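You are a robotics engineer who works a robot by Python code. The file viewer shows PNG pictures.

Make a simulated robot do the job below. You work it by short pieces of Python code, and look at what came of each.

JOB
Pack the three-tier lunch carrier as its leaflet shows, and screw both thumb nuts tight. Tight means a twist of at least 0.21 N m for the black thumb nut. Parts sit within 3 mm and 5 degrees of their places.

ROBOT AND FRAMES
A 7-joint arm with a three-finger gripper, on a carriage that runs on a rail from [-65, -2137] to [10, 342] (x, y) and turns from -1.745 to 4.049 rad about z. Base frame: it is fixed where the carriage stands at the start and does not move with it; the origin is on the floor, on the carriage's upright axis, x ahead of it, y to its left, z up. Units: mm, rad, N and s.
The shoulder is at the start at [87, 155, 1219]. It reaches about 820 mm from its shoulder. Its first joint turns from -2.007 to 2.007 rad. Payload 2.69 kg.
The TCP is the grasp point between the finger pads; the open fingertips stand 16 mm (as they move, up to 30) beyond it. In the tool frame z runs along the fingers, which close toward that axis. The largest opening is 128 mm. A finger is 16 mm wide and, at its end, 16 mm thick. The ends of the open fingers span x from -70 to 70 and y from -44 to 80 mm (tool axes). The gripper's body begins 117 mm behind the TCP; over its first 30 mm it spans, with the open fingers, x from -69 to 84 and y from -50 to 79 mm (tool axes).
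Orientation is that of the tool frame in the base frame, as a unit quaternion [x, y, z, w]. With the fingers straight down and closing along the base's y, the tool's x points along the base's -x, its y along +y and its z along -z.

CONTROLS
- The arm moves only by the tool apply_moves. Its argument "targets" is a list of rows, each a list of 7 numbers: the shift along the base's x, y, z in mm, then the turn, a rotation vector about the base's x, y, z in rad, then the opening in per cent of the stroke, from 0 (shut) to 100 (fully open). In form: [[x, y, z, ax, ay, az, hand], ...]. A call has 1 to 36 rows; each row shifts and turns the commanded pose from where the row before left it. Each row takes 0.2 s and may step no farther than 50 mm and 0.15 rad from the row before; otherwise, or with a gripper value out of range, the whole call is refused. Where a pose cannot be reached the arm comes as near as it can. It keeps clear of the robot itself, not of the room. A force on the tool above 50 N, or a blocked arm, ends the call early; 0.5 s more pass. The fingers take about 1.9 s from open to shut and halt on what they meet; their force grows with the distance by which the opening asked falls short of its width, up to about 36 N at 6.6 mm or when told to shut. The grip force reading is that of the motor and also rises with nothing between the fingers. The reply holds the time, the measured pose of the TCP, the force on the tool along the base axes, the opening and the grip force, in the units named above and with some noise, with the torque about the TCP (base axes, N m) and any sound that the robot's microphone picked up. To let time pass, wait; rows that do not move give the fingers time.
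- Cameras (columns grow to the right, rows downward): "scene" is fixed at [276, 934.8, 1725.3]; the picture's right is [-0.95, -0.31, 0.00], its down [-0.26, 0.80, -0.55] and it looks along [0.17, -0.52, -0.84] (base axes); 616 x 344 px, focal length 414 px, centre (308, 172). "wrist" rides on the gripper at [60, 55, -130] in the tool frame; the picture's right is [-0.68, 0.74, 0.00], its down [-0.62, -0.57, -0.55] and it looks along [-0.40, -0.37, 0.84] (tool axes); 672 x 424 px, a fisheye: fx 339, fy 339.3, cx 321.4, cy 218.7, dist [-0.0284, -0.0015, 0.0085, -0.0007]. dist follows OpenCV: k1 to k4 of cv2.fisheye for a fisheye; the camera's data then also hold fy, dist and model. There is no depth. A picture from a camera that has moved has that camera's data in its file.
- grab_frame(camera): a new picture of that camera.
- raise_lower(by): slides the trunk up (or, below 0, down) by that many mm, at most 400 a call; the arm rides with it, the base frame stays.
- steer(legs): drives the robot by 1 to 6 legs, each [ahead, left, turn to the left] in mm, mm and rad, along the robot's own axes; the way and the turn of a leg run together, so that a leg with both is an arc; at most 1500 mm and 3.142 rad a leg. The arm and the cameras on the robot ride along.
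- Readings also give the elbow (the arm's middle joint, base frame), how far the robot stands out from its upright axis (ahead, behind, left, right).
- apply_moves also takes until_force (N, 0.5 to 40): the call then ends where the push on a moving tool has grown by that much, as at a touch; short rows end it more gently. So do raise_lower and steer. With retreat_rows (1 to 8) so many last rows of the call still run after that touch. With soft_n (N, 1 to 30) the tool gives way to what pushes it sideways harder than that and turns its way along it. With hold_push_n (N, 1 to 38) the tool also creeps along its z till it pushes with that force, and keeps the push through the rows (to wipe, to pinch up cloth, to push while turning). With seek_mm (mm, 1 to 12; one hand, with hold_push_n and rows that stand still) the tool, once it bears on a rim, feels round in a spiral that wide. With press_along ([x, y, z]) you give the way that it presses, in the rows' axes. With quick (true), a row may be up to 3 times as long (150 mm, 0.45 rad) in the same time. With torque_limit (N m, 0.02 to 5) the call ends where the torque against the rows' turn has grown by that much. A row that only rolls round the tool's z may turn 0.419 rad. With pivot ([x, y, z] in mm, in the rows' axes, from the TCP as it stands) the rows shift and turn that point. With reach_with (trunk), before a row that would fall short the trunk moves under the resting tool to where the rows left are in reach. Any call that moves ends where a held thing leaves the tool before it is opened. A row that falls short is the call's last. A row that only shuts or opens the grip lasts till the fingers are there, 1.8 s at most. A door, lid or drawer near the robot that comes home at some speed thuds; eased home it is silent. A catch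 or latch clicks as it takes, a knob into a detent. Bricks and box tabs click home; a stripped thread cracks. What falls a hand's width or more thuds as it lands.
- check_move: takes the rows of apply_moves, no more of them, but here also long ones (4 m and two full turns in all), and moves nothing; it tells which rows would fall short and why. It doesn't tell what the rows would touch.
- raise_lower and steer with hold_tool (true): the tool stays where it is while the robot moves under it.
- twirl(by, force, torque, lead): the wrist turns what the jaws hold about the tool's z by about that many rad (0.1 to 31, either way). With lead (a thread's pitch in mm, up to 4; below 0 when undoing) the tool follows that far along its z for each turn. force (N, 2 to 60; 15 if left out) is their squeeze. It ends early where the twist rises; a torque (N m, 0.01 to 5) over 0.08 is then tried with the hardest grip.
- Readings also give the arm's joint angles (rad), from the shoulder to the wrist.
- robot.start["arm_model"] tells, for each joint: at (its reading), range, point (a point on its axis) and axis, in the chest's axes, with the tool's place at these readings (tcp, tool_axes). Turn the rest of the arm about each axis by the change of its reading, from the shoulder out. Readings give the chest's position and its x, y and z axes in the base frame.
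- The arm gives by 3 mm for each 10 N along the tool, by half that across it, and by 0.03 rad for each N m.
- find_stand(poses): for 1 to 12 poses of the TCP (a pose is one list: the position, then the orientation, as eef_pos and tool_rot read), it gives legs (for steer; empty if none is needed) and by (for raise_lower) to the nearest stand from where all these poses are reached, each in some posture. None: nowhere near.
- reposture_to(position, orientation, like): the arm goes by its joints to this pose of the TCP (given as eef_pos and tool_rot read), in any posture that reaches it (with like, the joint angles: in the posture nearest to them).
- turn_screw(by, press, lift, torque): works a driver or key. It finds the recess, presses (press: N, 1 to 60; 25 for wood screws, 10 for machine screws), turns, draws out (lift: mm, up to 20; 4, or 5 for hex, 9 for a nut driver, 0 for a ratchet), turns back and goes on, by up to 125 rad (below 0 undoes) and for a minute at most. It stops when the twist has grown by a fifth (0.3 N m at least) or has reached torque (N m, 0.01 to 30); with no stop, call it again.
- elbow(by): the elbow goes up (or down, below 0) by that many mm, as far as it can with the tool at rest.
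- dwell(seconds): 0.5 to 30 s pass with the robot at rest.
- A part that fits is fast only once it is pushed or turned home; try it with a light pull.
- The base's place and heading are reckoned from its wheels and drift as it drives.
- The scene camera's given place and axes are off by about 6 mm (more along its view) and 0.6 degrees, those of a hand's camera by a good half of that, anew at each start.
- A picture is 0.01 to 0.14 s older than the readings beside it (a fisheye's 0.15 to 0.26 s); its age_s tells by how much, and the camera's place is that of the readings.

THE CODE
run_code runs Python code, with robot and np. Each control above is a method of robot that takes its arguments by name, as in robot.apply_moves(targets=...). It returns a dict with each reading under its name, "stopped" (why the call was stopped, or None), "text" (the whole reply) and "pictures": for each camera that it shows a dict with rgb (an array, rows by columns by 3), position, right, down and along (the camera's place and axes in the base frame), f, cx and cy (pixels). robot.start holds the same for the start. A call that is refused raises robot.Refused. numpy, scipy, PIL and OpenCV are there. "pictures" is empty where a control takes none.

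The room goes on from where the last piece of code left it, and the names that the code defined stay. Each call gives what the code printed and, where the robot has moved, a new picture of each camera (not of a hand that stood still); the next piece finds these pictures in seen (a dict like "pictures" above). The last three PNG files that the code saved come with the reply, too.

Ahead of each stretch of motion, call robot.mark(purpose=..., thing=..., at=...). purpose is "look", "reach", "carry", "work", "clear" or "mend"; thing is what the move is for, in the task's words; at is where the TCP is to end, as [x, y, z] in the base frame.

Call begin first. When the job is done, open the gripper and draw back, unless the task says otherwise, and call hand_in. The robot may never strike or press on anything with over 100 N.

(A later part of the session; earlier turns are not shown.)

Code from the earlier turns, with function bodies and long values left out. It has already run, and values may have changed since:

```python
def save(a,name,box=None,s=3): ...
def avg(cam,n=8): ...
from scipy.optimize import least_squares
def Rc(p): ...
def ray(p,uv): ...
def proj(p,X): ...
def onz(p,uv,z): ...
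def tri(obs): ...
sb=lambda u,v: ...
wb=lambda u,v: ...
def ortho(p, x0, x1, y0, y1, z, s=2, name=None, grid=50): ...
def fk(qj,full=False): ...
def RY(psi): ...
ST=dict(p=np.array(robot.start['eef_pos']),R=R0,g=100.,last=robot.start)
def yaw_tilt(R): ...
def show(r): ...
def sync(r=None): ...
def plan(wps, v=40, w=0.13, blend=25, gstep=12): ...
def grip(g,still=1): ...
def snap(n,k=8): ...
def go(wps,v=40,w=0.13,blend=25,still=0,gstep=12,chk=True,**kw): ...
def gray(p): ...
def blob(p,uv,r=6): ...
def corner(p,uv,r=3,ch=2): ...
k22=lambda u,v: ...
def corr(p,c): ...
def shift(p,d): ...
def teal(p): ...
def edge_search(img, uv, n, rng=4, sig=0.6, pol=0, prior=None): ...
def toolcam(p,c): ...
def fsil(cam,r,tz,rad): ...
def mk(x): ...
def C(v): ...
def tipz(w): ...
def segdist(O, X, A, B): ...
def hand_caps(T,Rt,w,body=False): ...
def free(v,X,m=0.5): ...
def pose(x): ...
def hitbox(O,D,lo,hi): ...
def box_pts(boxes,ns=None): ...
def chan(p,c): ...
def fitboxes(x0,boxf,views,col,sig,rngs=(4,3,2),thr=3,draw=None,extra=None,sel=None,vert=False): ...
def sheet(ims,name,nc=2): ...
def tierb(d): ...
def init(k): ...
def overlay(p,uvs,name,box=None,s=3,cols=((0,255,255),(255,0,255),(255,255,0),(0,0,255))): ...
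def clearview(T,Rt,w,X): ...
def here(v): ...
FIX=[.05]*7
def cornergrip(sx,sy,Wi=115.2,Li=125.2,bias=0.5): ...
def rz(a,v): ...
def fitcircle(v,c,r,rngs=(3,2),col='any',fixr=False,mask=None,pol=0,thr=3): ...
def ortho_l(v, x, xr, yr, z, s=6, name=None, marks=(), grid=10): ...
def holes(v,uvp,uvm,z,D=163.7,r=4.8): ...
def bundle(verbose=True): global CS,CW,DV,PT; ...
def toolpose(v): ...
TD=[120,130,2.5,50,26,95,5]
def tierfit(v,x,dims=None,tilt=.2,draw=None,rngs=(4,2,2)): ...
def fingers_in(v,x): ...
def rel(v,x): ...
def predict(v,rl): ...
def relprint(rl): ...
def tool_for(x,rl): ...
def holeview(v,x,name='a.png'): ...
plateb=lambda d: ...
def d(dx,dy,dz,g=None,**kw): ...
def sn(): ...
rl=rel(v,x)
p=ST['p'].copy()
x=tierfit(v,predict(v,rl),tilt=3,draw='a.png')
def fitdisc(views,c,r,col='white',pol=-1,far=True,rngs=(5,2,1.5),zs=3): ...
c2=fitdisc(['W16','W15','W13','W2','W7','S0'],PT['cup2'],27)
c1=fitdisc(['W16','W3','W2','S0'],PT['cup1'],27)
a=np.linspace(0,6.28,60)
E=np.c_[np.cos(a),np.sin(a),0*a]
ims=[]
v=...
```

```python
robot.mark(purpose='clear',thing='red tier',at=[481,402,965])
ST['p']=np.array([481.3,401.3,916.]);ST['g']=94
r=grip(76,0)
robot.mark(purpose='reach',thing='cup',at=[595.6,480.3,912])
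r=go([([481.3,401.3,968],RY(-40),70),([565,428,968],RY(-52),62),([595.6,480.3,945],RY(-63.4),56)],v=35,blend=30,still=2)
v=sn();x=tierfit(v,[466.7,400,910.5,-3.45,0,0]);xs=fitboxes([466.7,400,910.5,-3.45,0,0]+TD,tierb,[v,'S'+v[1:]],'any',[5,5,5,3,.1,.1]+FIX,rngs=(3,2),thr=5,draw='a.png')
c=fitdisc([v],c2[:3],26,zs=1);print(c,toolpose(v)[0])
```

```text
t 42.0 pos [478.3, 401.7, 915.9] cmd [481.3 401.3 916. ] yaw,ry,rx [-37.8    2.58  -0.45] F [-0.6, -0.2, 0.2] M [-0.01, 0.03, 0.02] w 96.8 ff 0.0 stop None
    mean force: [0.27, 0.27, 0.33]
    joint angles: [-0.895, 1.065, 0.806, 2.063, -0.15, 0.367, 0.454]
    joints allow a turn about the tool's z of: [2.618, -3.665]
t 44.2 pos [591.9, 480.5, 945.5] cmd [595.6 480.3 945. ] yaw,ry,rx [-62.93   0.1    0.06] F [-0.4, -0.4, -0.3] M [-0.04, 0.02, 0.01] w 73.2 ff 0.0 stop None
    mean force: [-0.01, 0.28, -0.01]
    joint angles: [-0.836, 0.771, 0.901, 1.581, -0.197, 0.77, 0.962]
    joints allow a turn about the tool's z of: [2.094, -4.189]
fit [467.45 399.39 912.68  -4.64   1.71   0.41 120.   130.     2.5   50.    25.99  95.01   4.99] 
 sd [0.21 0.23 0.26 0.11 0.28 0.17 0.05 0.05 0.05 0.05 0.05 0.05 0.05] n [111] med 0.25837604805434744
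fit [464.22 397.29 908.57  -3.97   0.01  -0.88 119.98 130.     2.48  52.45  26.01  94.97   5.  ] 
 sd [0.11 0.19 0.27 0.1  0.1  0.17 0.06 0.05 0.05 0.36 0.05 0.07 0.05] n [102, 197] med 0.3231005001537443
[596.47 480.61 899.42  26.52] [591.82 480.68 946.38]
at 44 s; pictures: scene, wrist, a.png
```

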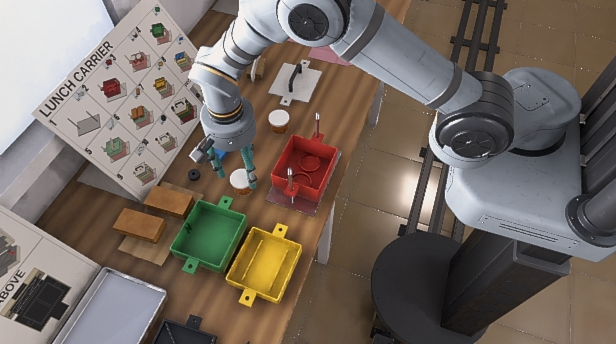

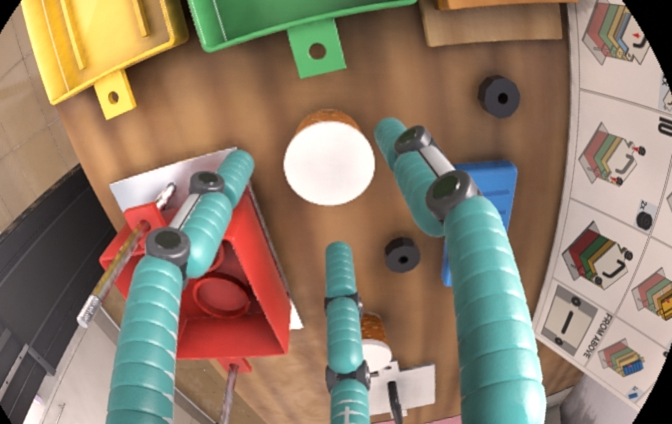

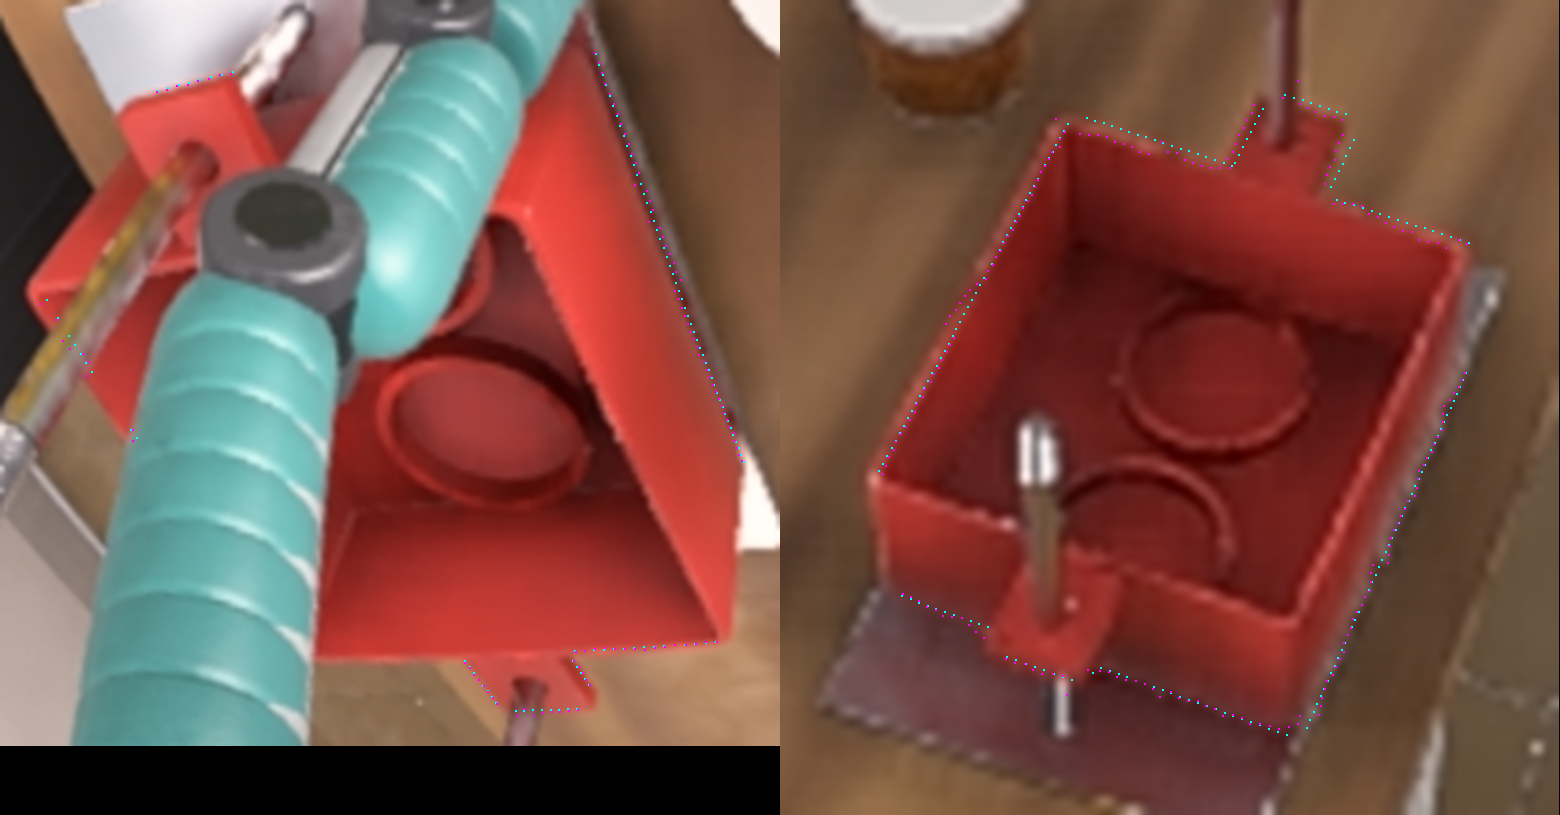

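```python
def here(v):
    T,Rt=toolpose(v);ST['p']=T.copy();ST['R']=Rt;return T,Rt
here(v)
r=go([([596.3,480.6,912],RY(-63.4),50)],v=20)
r=grip(37.5,1)
CAR=np.array([466.6,400.3]);CY=-3.4
ringp=np.r_[CAR,0]+rz(CY,[0,31]);ringm=np.r_[CAR,0]+rz(CY,[0,-31])
robot.mark(purpose='carry',thing='cup',at=[ringp[0],ringp[1],924])
if 49<r['gripper_width']<55:
    r=go([([596.3,480.6,990],None,None),([530,436,990],None,None),(ringp+[0,0,990],None,None),(ringp+[0,0,955],None,None)],v=28,blend=14,still=2)
    v=sn();x=tierfit(v,[*CAR,910,CY,0,0],draw='a.png');fingers_in(v,x)
    T,Rt=toolpose(v);c=fitdisc([v],T-[0,0,13],26.2,zs=3);print('cup',c,'T',T,'in tier',rz(-x[3],c[:3]-x[:3]))
```

```text
t 45.4 pos [597.8, 482.8, 910.4] cmd [596.3 480.6 912. ] yaw,ry,rx [-63.6   -0.06   0.1 ] F [0.7, 0.2, 0.5] M [0.02, -0.01, -0.02] w 65.1 ff 0.2 stop None
    joint angles: [-0.829, 0.761, 1.004, 1.538, -0.175, 0.695, 0.991]
    joints allow a turn about the tool's z of: [2.094, -4.189]
t 50.8 pos [597.6, 482.8, 910.5] cmd [596.3 480.6 912. ] yaw,ry,rx [-63.6   -0.06   0.1 ] F [0.4, 0.2, 0.2] M [0.0, 0.0, -0.01] w 51.9 ff 13.7 stop None
    mean force: [-0.09, -0.03, 0.1]
    joint angles: [-0.829, 0.761, 1.004, 1.538, -0.175, 0.695, 0.99]
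    joints allow a turn about the tool's z of: [2.094, -4.189]
t 53.5 pos [469.8, 433.6, 955.4] cmd [468.44 431.25 955.  ] yaw,ry,rx [-63.6   -0.12   0.19] F [0.7, 0.2, -0.9] M [0.04, -0.03, 0.0] w 51.8 ff 12.4 stop None
    mean force: [0.05, -0.02, -1.07]
    joint angles: [-1.014, 1.133, 0.668, 2.124, -0.093, 0.4, 0.876]
    joints allow a turn about the tool's z of: [2.094, -4.189]
fit [467.12 400.1  912.85  -3.66   0.12   0.26 120.01 129.99   2.49  50.    26.    95.     5.  ] 
 sd [0.06 0.08 0.15 0.05 0.15 0.11 0.05 0.05 0.05 0.05 0.05 0.05 0.05] n [118] med 0.15275877988390982
finger tips in part frame
 [[ 31.4   50.48  11.16]
 [-27.32  50.36  10.92]
 [  2.14  -0.43  11.11]]
cup [470.77 432.28 940.94  26.87] T [471.28 433.24 953.83] in tier [ 1.59 32.35 28.09]
at 54 s; pictures: scene, wrist, a.png
```

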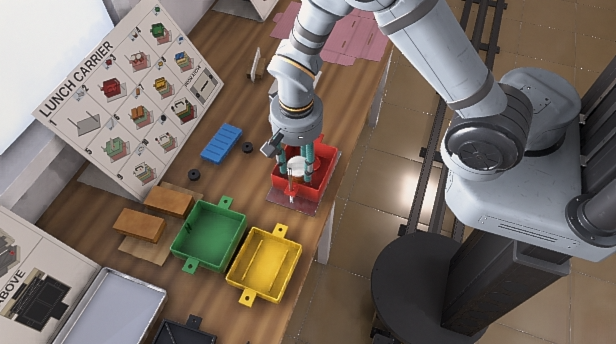

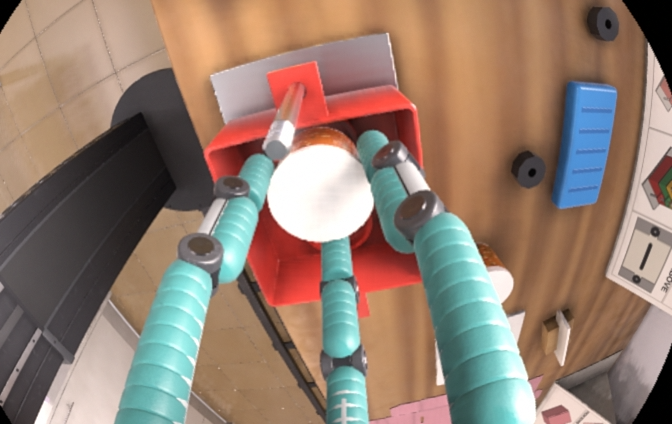

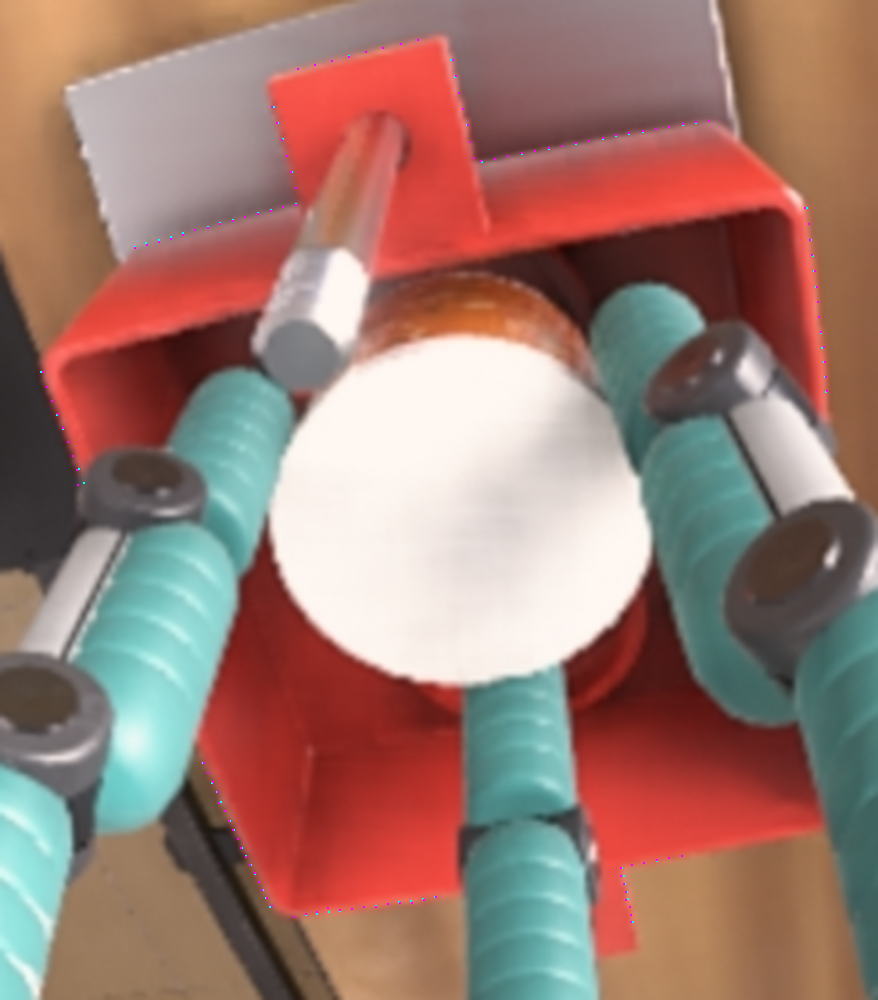

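```python
p=ST['p'].copy()
r=go([(p+[-1.9,-1.6,-10],None,None),(p+[-1.9,-1.6,-35],None,None)],v=4.5,blend=3,until_force=3,still=2)
v=sn();x=tierfit(v,x);fingers_in(v,x)
T,Rt=toolpose(v);c=fitdisc([v],T-[0,0,13],26.5,zs=3);print('cup',c,'T',T,'in tier',rz(-x[3],c[:3]-x[:3]))
```

```text
t 56.2 pos [468.6, 431.3, 923.1] cmd [468.6 431.3 923.1] yaw,ry,rx [-63.6   -0.12   0.19] F [-0.4, 0.1, 0.6] M [0.02, 0.04, -0.01] w 51.8 ff 13.1 stop stopped in row 11: the force on the tool changed by as much as was asked; the commanded pose now lies on the row's line, as far along as the tool got
    joint angles: [-1.019, 1.15, 0.771, 2.115, -0.061, 0.293, 0.89]
    joints allow a turn about the tool's z of: [2.094, -4.189]
    stopped in row 11: the force on the tool changed by as much as was asked; the commanded pose now lies on the row's line, as far along as the tool got
fit [466.59 399.23 912.84  -3.25  -0.15   0.41 120.   129.98   2.49  49.99  26.01  95.05   5.  ] 
 sd [0.07 0.1  0.14 0.06 0.2  0.14 0.05 0.06 0.05 0.05 0.05 0.1  0.05] n [101] med 0.14892736759407216
finger tips in part frame
 [[ 29.83  47.86 -20.59]
 [-28.88  48.12 -20.49]
 [  0.25  -2.86 -20.39]]
cup [468.37 429.21 909.43  26.82] T [468.78 430.22 922.34] in tier [ 0.07 30.03 -3.41]
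at 56 s; pictures: scene, wrist
```

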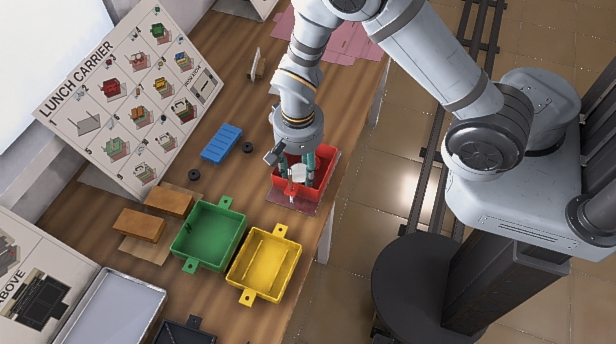

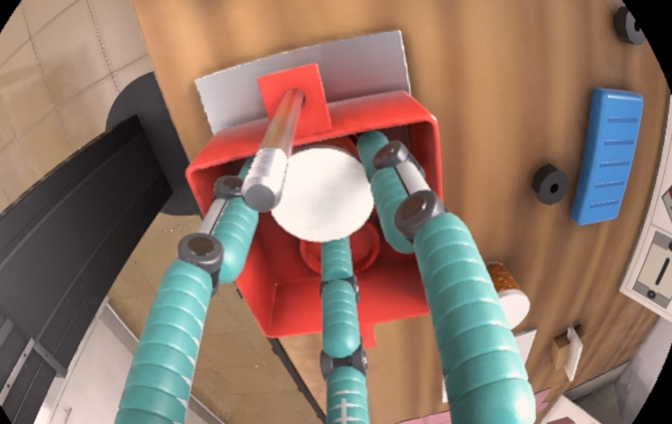

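```python
here(v);p=ST['p'].copy()
robot.mark(purpose='clear',thing='cup',at=[p[0],p[1],970])
r=grip(47,0)
robot.mark(purpose='reach',thing='cup',at=[578,278,919])
r=go([(p+[0,0,50],RY(-63.4),None),([545,410,972],RY(-55),52),([578,278,965],RY(-3.4),56),([578,278,945],None,None)],v=35,w=.145,blend=20,still=2)
v=sn();c=fitdisc([v],[*c1[:2],898],26.6,zs=1);print(c,toolpose(v)[0])
```

```text
t 56.8 pos [468.5, 431.3, 923.1] cmd [468.78 430.22 922.34] yaw,ry,rx [-63.6   -0.06   0.1 ] F [-0.1, -0.1, 0.4] M [-0.03, 0.01, -0.02] w 59.6 ff 0.1 stop None
    mean force: [0.23, -0.22, 0.46]
    joint angles: [-1.019, 1.15, 0.771, 2.115, -0.061, 0.293, 0.89]
    joints allow a turn about the tool's z of: [2.094, -4.189]
t 59.9 pos [577.0, 277.4, 945.1] cmd [578. 278. 945.] yaw,ry,rx [-3.44  0.01 -0.34] F [0.3, 0.2, -0.6] M [0.0, 0.0, 0.02] w 71.9 ff 0.1 stop None
    mean force: [0.04, -0.36, -0.27]
    joint angles: [-0.445, 0.773, 0.833, 1.763, -0.171, 0.632, -0.426]
    joints allow a turn about the tool's z of: [3.665, -2.793]
[580.03 276.95 898.01  26.93] [578.6  277.44 945.27]
at 60 s; pictures: scene, wrist
```

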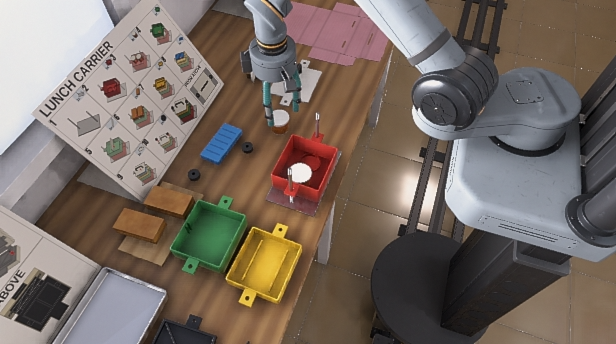

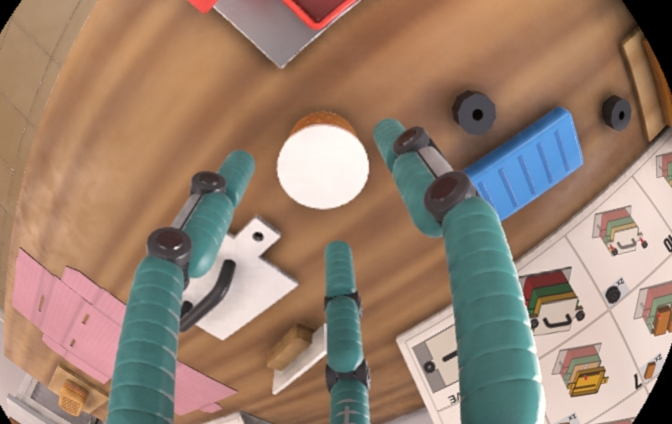

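```python
here(v);ST['R']=RY(-3.4)
r=go([([579.4,277.6,919.3],RY(-3.4),48)],v=18)
r=grip(37.5,1)
robot.mark(purpose='carry',thing='cup',at=[ringm[0],ringm[1],938])
if 49<r['gripper_width']<55:
    r=go([([579.4,277.6,996],None,None),([535,366,996],None,None),(ringm+[0,0,996],None,None),(ringm+[0,0,958],None,None)],v=25,blend=14,still=2)
    v=sn();x=tierfit(v,[*CAR,912.8,CY,0,0],draw='a.png');fingers_in(v,x)
    T,Rt=toolpose(v);c=fitdisc([v],T-[0,0,20],26.5,zs=3);print('cup',c,'T',T,'in tier',rz(-x[3],c[:3]-x[:3]))
```

```text
t 61.2 pos [577.8, 279.9, 919.3] cmd [579.4 277.6 919.3] yaw,ry,rx [-3.44  0.01 -0.34] F [0.2, -0.4, 0.5] M [-0.01, 0.01, 0.0] w 63.1 ff 0.0 stop None
    joint angles: [-0.447, 0.777, 0.904, 1.749, -0.155, 0.565, -0.407]
    joints allow a turn about the tool's z of: [3.491, -2.793]
t 62.3 pos [577.8, 280.0, 919.0] cmd [579.4 277.6 919.3] yaw,ry,rx [-3.44  0.01 -0.34] F [0.0, -0.1, 0.2] M [0.02, 0.01, 0.02] w 52.5 ff 20.5 stop None
    mean force: [0.09, -0.07, 0.13]
    joint angles: [-0.447, 0.777, 0.904, 1.749, -0.154, 0.564, -0.407]
    joints allow a turn about the tool's z of: [3.491, -2.793]
t 65.7 pos [465.0, 370.8, 956.8] cmd [464.76 369.35 958.  ] yaw,ry,rx [-3.44  0.11  0.  ] F [-0.4, 0.3, -0.8] M [-0.03, -0.03, -0.03] w 52.5 ff 19.9 stop None
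    mean force: [0.31, -0.08, -1.29]
    joint angles: [-0.757, 1.018, 0.618, 2.255, -0.082, 0.314, -0.279]
    joints allow a turn about the tool's z of: [3.316, -2.967]
fit [465.15 400.75 911.83  -3.54  -0.1   -0.26 120.02 129.98   2.49  50.    24.28  95.     5.  ] 
 sd [0.06 0.08 0.14 0.07 0.14 0.2  0.05 0.05 0.05 0.05 0.18 0.05 0.05] n [120] med 0.2167516930529153
finger tips in part frame
 [[  0.3    3.95  14.93]
 [-29.29 -47.47  14.86]
 [ 30.03 -47.38  14.62]]
cup [463.95 370.83 936.53  26.77] T [463.67 370.58 956.51] in tier [  0.65 -29.94  24.71]
at 66 s; pictures: scene, wrist, a.png
```

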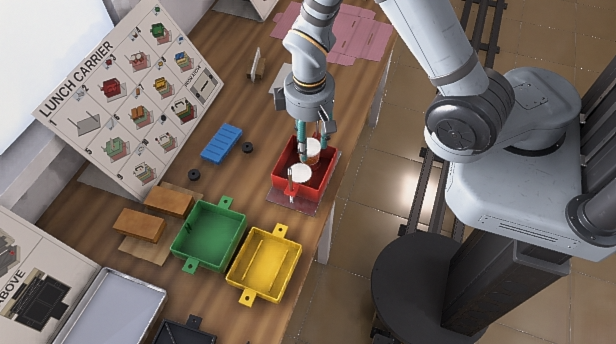

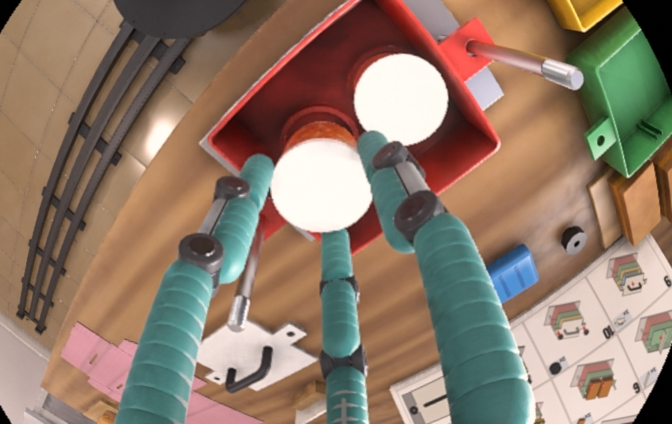

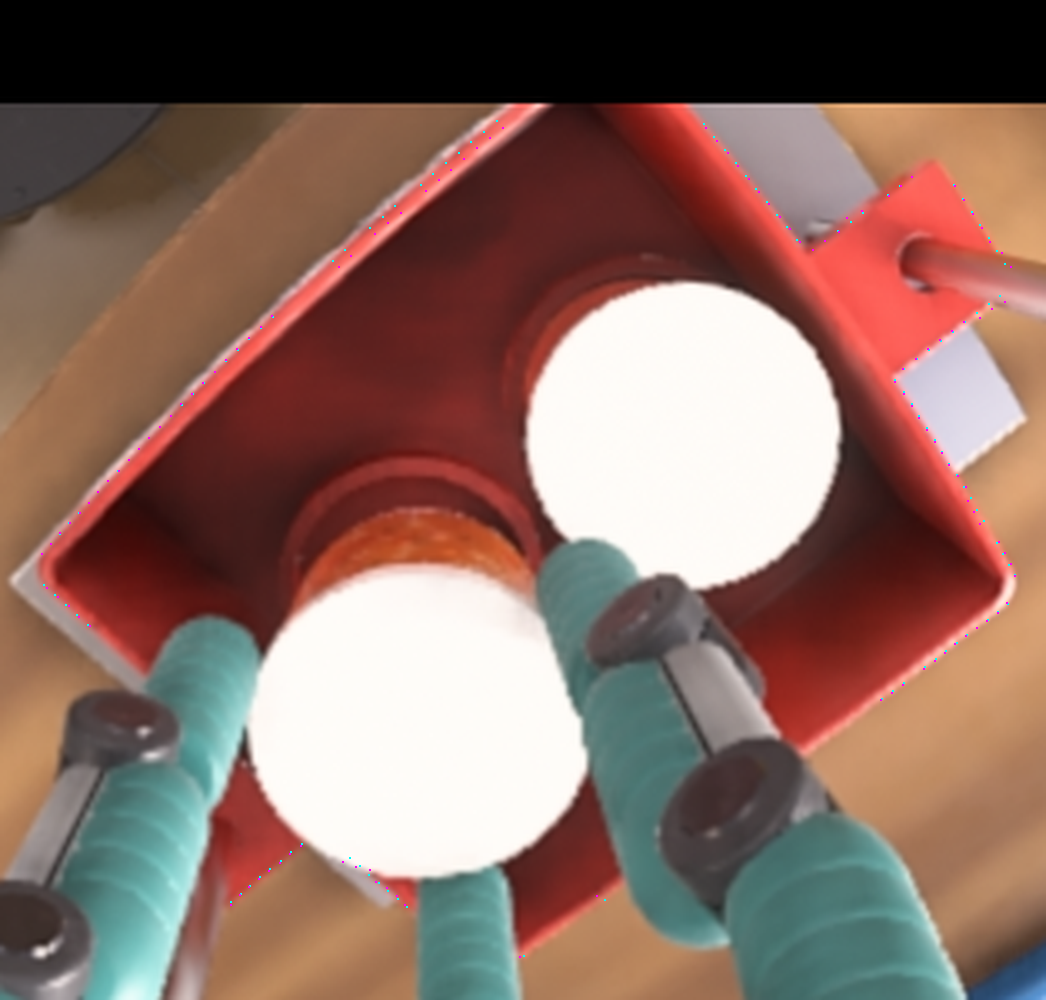

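```python
c=fitdisc([v],x[:3]+rz(x[3],[0,30.5,-2]),26.5,zs=.5);print('first cup',rz(-x[3],c[:3]-x[:3]),c[3])
p=ST['p'].copy()
r=go([(p+[-.5,-.9,-5],None,None),(p+[-.5,-.9,-16.5],None,None)],v=4,blend=2,until_force=2,still=2)
v=sn();x=tierfit(v,x);F=fingers_in(v,x);print(F.mean(0))
if np.linalg.norm(F.mean(0)[:2]-[0,-31])<1.2:
    robot.mark(purpose='clear',thing='cup',at=[p[0],p[1],975])
    r=grip(44.5,1)
    v=sn();x=tierfit(v,x)
    for s in(1,-1):
        c=fitdisc([v],x[:3]+rz(x[3],[0,31*s,-2]),26.5,zs=.5);print('cup',rz(-x[3],c[:3]-x[:3]),c[3])
```

```text
first cup [-0.33 30.31 -2.  ] 26.621804282341536
t 67.4 pos [463.2, 369.6, 940.4] cmd [464.26 368.45 941.5 ] yaw,ry,rx [-3.44  0.11  0.  ] F [0.6, -0.1, -1.0] M [-0.01, -0.02, 0.03] w 52.5 ff 20.4 stop None
    mean force: [-0.16, 0.15, -0.74]
    joint angles: [-0.763, 1.03, 0.674, 2.255, -0.066, 0.248, -0.271]
    joints allow a turn about the tool's z of: [3.316, -3.142]
fit [464.64 399.75 914.34  -3.36  -0.09  -0.   120.03 129.98   0.32  50.    25.97  93.89   4.99] 
 sd [0.06 0.07 0.22 0.06 0.12 0.15 0.07 0.05 0.21 0.05 0.07 0.17 0.05] n [134] med 0.19214901972418622
finger tips in part frame
 [[  0.42   2.36  -4.13]
 [-29.3  -48.98  -3.96]
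 [ 30.02 -49.05  -4.22]]
[  0.38 -31.89  -4.1 ]
t 68.2 pos [463.3, 369.6, 940.5] cmd [464.26 368.45 941.5 ] yaw,ry,rx [-3.44  0.11  0.  ] F [0.1, 0.2, -0.6] M [0.02, 0.01, 0.02] w 56.2 ff 0.0 stop None
    mean force: [0.01, 0.04, -0.54]
    joint angles: [-0.763, 1.03, 0.674, 2.255, -0.066, 0.248, -0.271]
    joints allow a turn about the tool's z of: [3.316, -3.142]
fit [466.1  399.29 912.3   -3.32   1.87   0.05 119.98 130.02   2.5   50.    25.46  95.     5.  ] 
 sd [0.08 0.07 0.12 0.06 0.11 0.11 0.05 0.06 0.05 0.05 0.12 0.05 0.05] n [136] med 0.1341457990656918
cup [ 0.24 30.62 -2.  ] 26.50289490257872
cup [ -0.7 -30.4  -2. ] 26.599653944516096
at 68 s; pictures: scene, wrist
```

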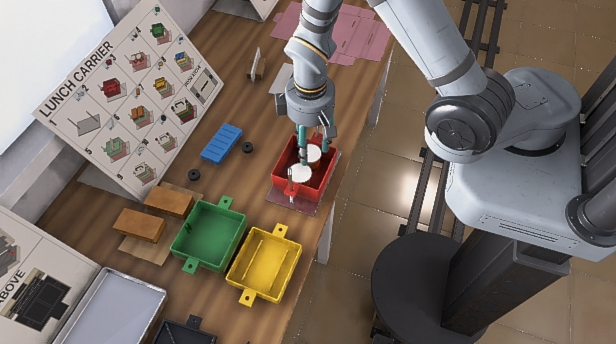

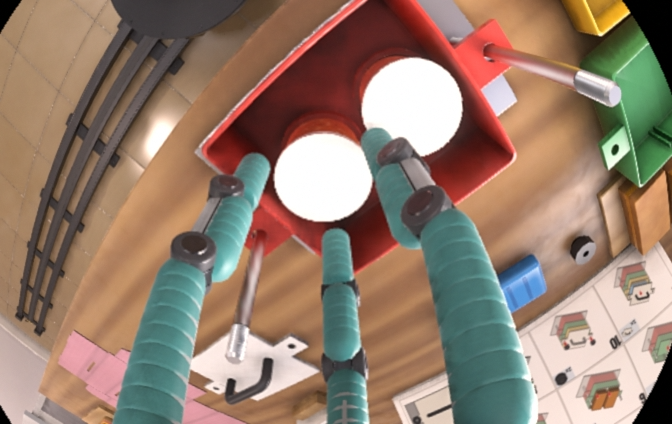

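```python
here(v);ST['R']=RY(-3.4);p=ST['p'].copy()
robot.mark(purpose='reach',thing='green tier',at=[626,627,895])
r=go([(p+[0,0,35],None,None),([570,410,975],RY(-12),50),([626,627,975],RY(-32),74),([626,627,938],None,76)],v=38,blend=25,still=2)
v=sn();TDG=[120,130,2.5,35.5,26,95,5]
xg=tierfit(v,[609.8,628.2,890,-1.9,0,0],TDG,draw='a.png');print(toolpose(v)[0])
ortho_l(v,xg,(-75,75),(-105,105),0,7,'b.png');vg=v
```

```text
t 71.3 pos [625.0, 630.1, 942.0] cmd [626. 627. 938.] yaw,ry,rx [-32.05  -0.08  -0.14] F [-0.2, 0.0, -0.1] M [-0.02, 0.04, 0.03] w 96.7 ff 0.1 stop None
    mean force: [0.02, -0.08, -0.5]
    joint angles: [-0.764, 0.368, 1.107, 1.119, -0.291, 1.073, 0.667]
    joints allow a turn about the tool's z of: [2.618, -3.84]
fit [609.16 626.88 890.66  -1.88  -0.19   0.59 120.01 130.     2.5   35.5   26.04  94.99   5.  ] 
 sd [0.04 0.09 0.12 0.03 0.14 0.14 0.05 0.05 0.05 0.05 0.07 0.05 0.05] n [168] med 0.10524770850335681
[625.74 628.05 940.99]
at 71 s; pictures: scene, wrist, a.png, b.png
```

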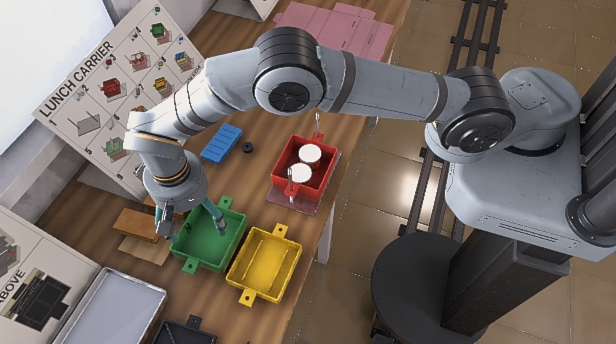

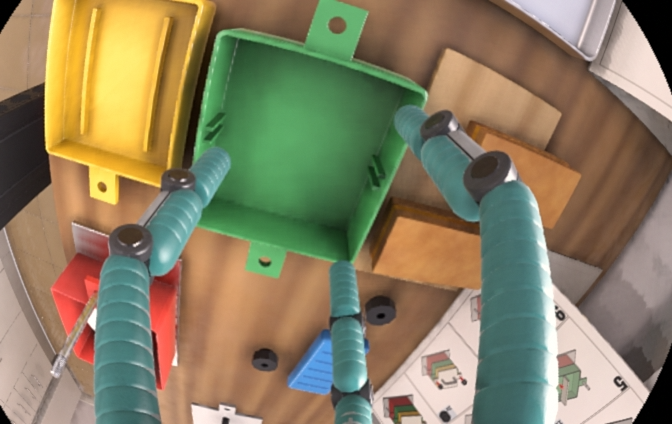

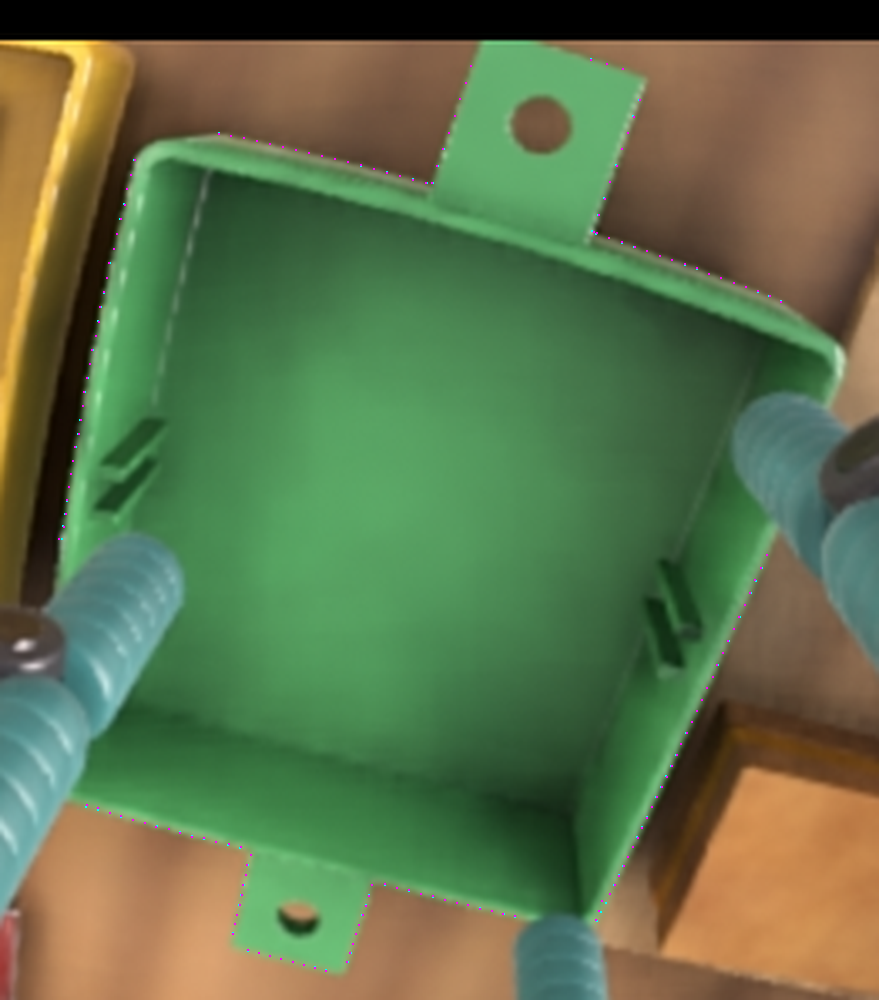

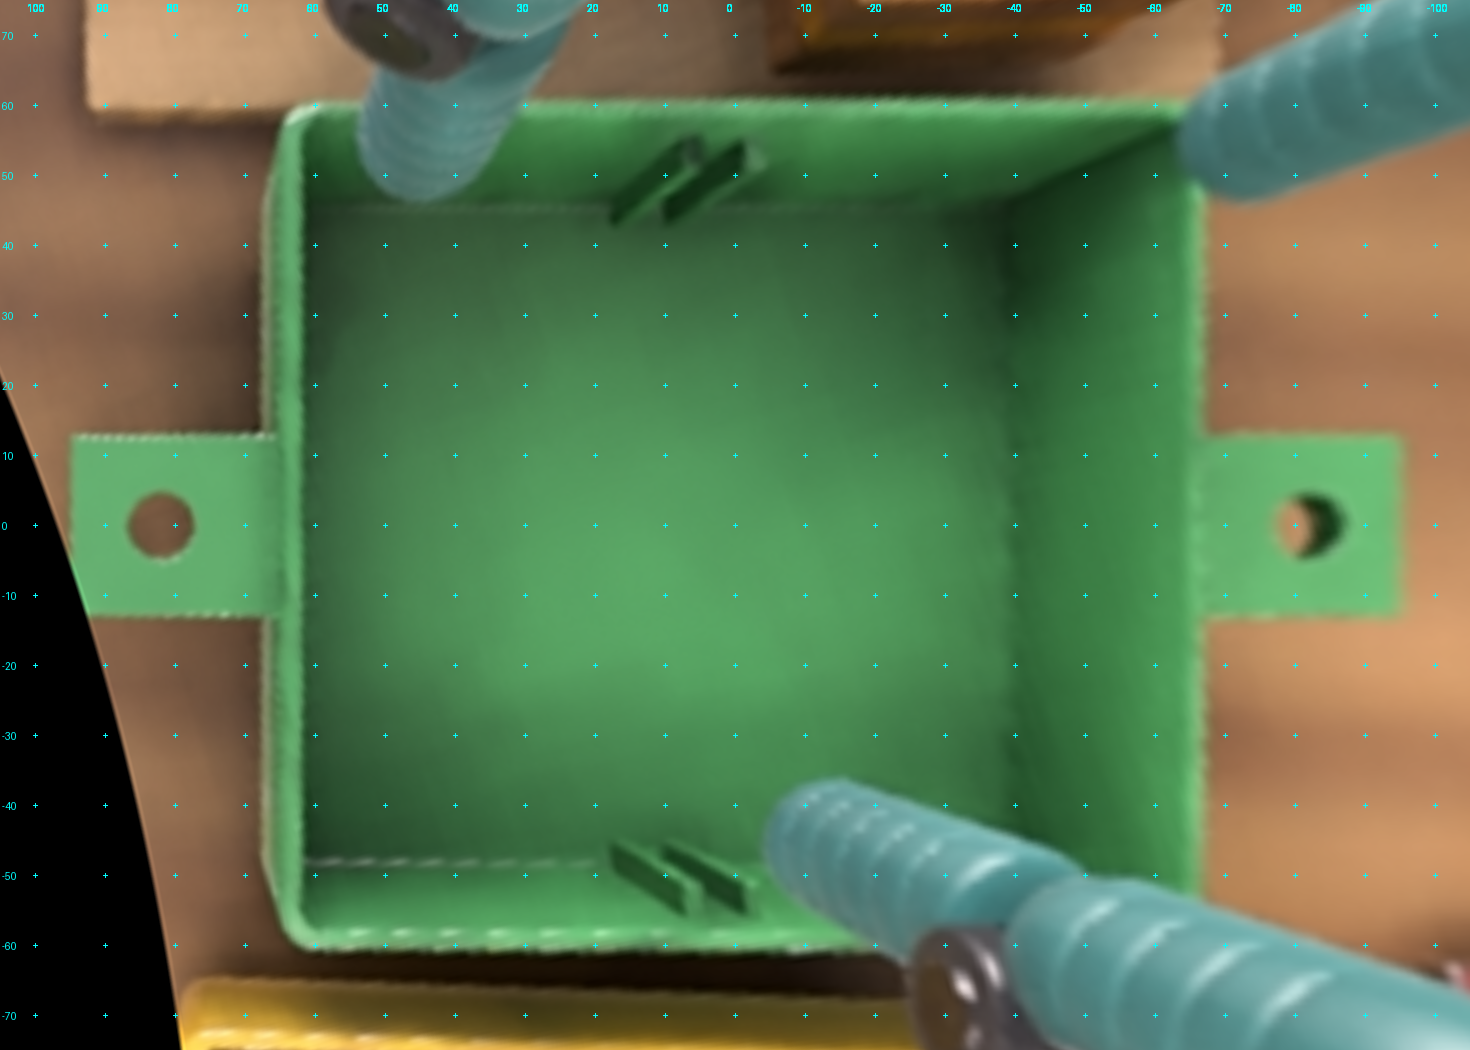

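```python
here(v)
tg=xg[:3]+rz(xg[3],[17.6,0])+[0,0,2.5-22+tipz(110)]
r=go([(tg,RY(xg[3]-30),79)],v=18,still=2)
v=sn();x=tierfit(v,xg,TDG);F=fingers_in(v,x)
if np.abs(F.mean(0)[:2]-[17.6,0]).max()<2.2 and F[:,2].max()<-18:
    r=grip(95,1)
    robot.mark(purpose='carry',thing='green tier',at=[484,399,955])
    r=d(0,0,30,v=12,still=2)
    v=sn();x=tierfit(v,x[:6]+[0,0,34,0,0,0],TDG,tilt=3,draw='a.png',rngs=(7,4,2,2));rl=rel(v,x);relprint(rl)
```

```text
t 72.8 pos [628.2, 626.4, 892.7] cmd [626.75 626.3  892.87] yaw,ry,rx [-32.05  -0.08  -0.14] F [-0.3, -0.1, -0.3] M [0.02, 0.01, -0.02] w 99.7 ff 0.1 stop None
    mean force: [0.02, 0.05, -0.06]
    joint angles: [-0.756, 0.365, 1.223, 1.084, -0.262, 0.974, 0.693]
    joints allow a turn about the tool's z of: [2.443, -3.84]
fit [610.84 627.46 890.2   -1.9    0.02   0.45 120.03 129.96   2.49  35.5   26.    95.     5.  ] 
 sd [0.04 0.09 0.1  0.03 0.11 0.1  0.07 0.08 0.05 0.05 0.04 0.05 0.05] n [156] med 0.1338925983220149
finger tips in part frame
 [[ 46.96  48.38 -23.64]
 [-40.04  -1.32 -23.16]
 [ 46.51 -51.82 -22.77]]
t 74.0 pos [628.2, 626.5, 892.2] cmd [626.75 626.3  892.87] yaw,ry,rx [-31.69  -0.11  -0.03] F [0.3, 0.2, -1.2] M [-0.03, 0.02, -0.01] w 121.9 ff 0.0 stop None
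    mean force: [-0.05, 0.17, -0.85]
    joint angles: [-0.756, 0.365, 1.223, 1.086, -0.262, 0.97, 0.684]
    joints allow a turn about the tool's z of: [2.443, -3.84]
t 75.5 pos [626.7, 626.9, 921.2] cmd [626.75 626.3  922.87] yaw,ry,rx [-31.69  -0.08  -0.14] F [-0.1, 0.0, -1.4] M [0.0, 0.0, 0.01] w 121.9 ff 0.0 stop None
    mean force: [0.06, -0.13, -1.23]
    joint angles: [-0.757, 0.363, 1.15, 1.119, -0.276, 1.018, 0.672]
    joints allow a turn about the tool's z of: [2.443, -3.84]
fit [608.79 627.23 922.33  -1.84  -0.19  -0.17 120.   129.99   2.5   35.5   26.03  95.     5.  ] 
 sd [0.04 0.07 0.08 0.03 0.1  0.08 0.05 0.05 0.05 0.05 0.06 0.05 0.05] n [172] med 0.134442529494523
in hand [15.05 -8.3  -2.9 ] [29.78 -0.19 -0.08]
at 76 s; pictures: scene, wrist, a.png
```

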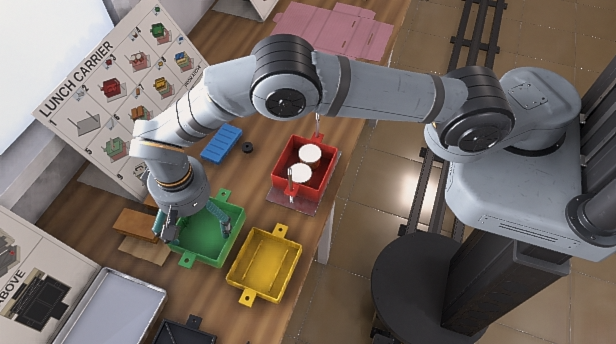

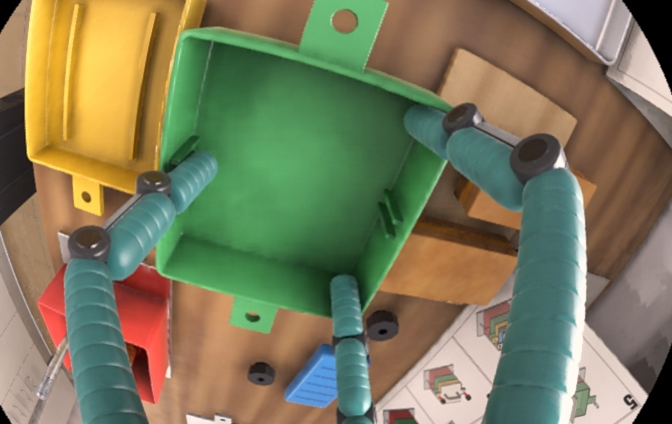

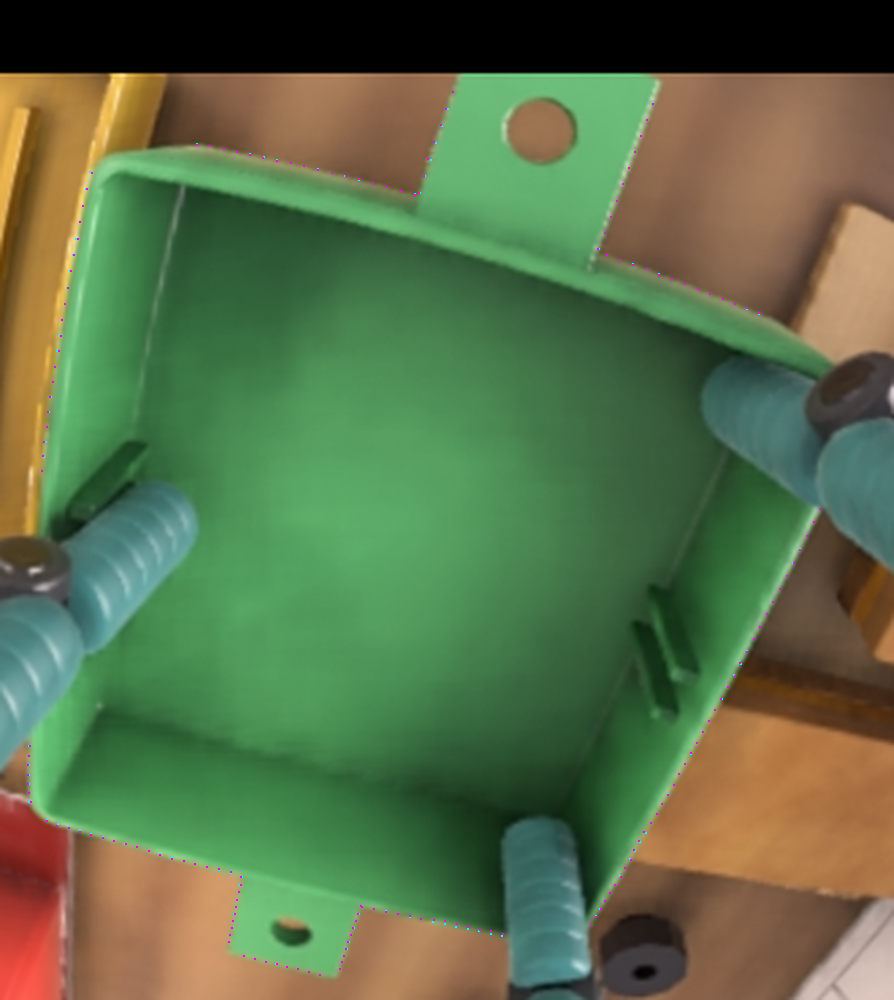

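```python
here(v)
a=tool_for([585,560,1055,-2.5,0,0],rl);b=tool_for([*CAR,1055,CY,0,0],rl);c=tool_for([*CAR,1010,CY,0,0],rl)
r=go([(*a,None),(*b,None),(*c,None)],v=22,blend=22,still=3)
def seat_err(v,rl,dims,draw='a.png'):
    x=tierfit(v,predict(v,rl),dims,tilt=3);t,R=pose(x);h=t+R.apply([0,82,-4]);rl2=rel(v,x);relprint(rl2);holeview(v,x,draw)
    return x,rl2,h
PT['rod+t']=np.r_[CAR,997.5]+rz(CY,[0,82]);PT['rod-t']=np.r_[CAR,997.5]+rz(CY,[0,-82])
v=sn();x,rl,h=seat_err(v,rl,TDG)
ortho_l(v,x,(-70,70),(50,105),997.5-x[2],10,'b.png',marks=[(0,82,4)],grid=0);
```

```text
t 80.2 pos [484.4, 399.8, 1009.2] cmd [ 483.73  399.02 1007.04] yaw,ry,rx [-33.46   0.08   0.14] F [-0.3, 0.7, -1.1] M [-0.01, 0.02, -0.01] w 121.9 ff 0.0 stop None
    mean force: [0.06, 0.06, -1.35]
    joint angles: [-0.778, 0.937, 0.482, 2.159, -0.141, 0.583, 0.267]
    joints allow a turn about the tool's z of: [2.793, -3.491]
fit [ 467.49  399.61 1011.1    -3.76    0.06    0.35  120.03  129.97    2.5    35.5    25.96   95.01    5.  ] 
 sd [0.04 0.07 0.09 0.02 0.08 0.08 0.06 0.06 0.05 0.05 0.06 0.05 0.05] n [169] med 0.12131526852492447
in hand [15.01 -8.45 -2.9 ] [29.81 -0.05  0.06]
hole+ [ 472.87  481.43 1011.6 ] hole- [ 462.12  317.78 1010.61] off [ 1.41 -0.73 14.1 ] [ 0.38 -0.66 13.11]
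at 80 s; pictures: scene, wrist, a.png, b.png
```

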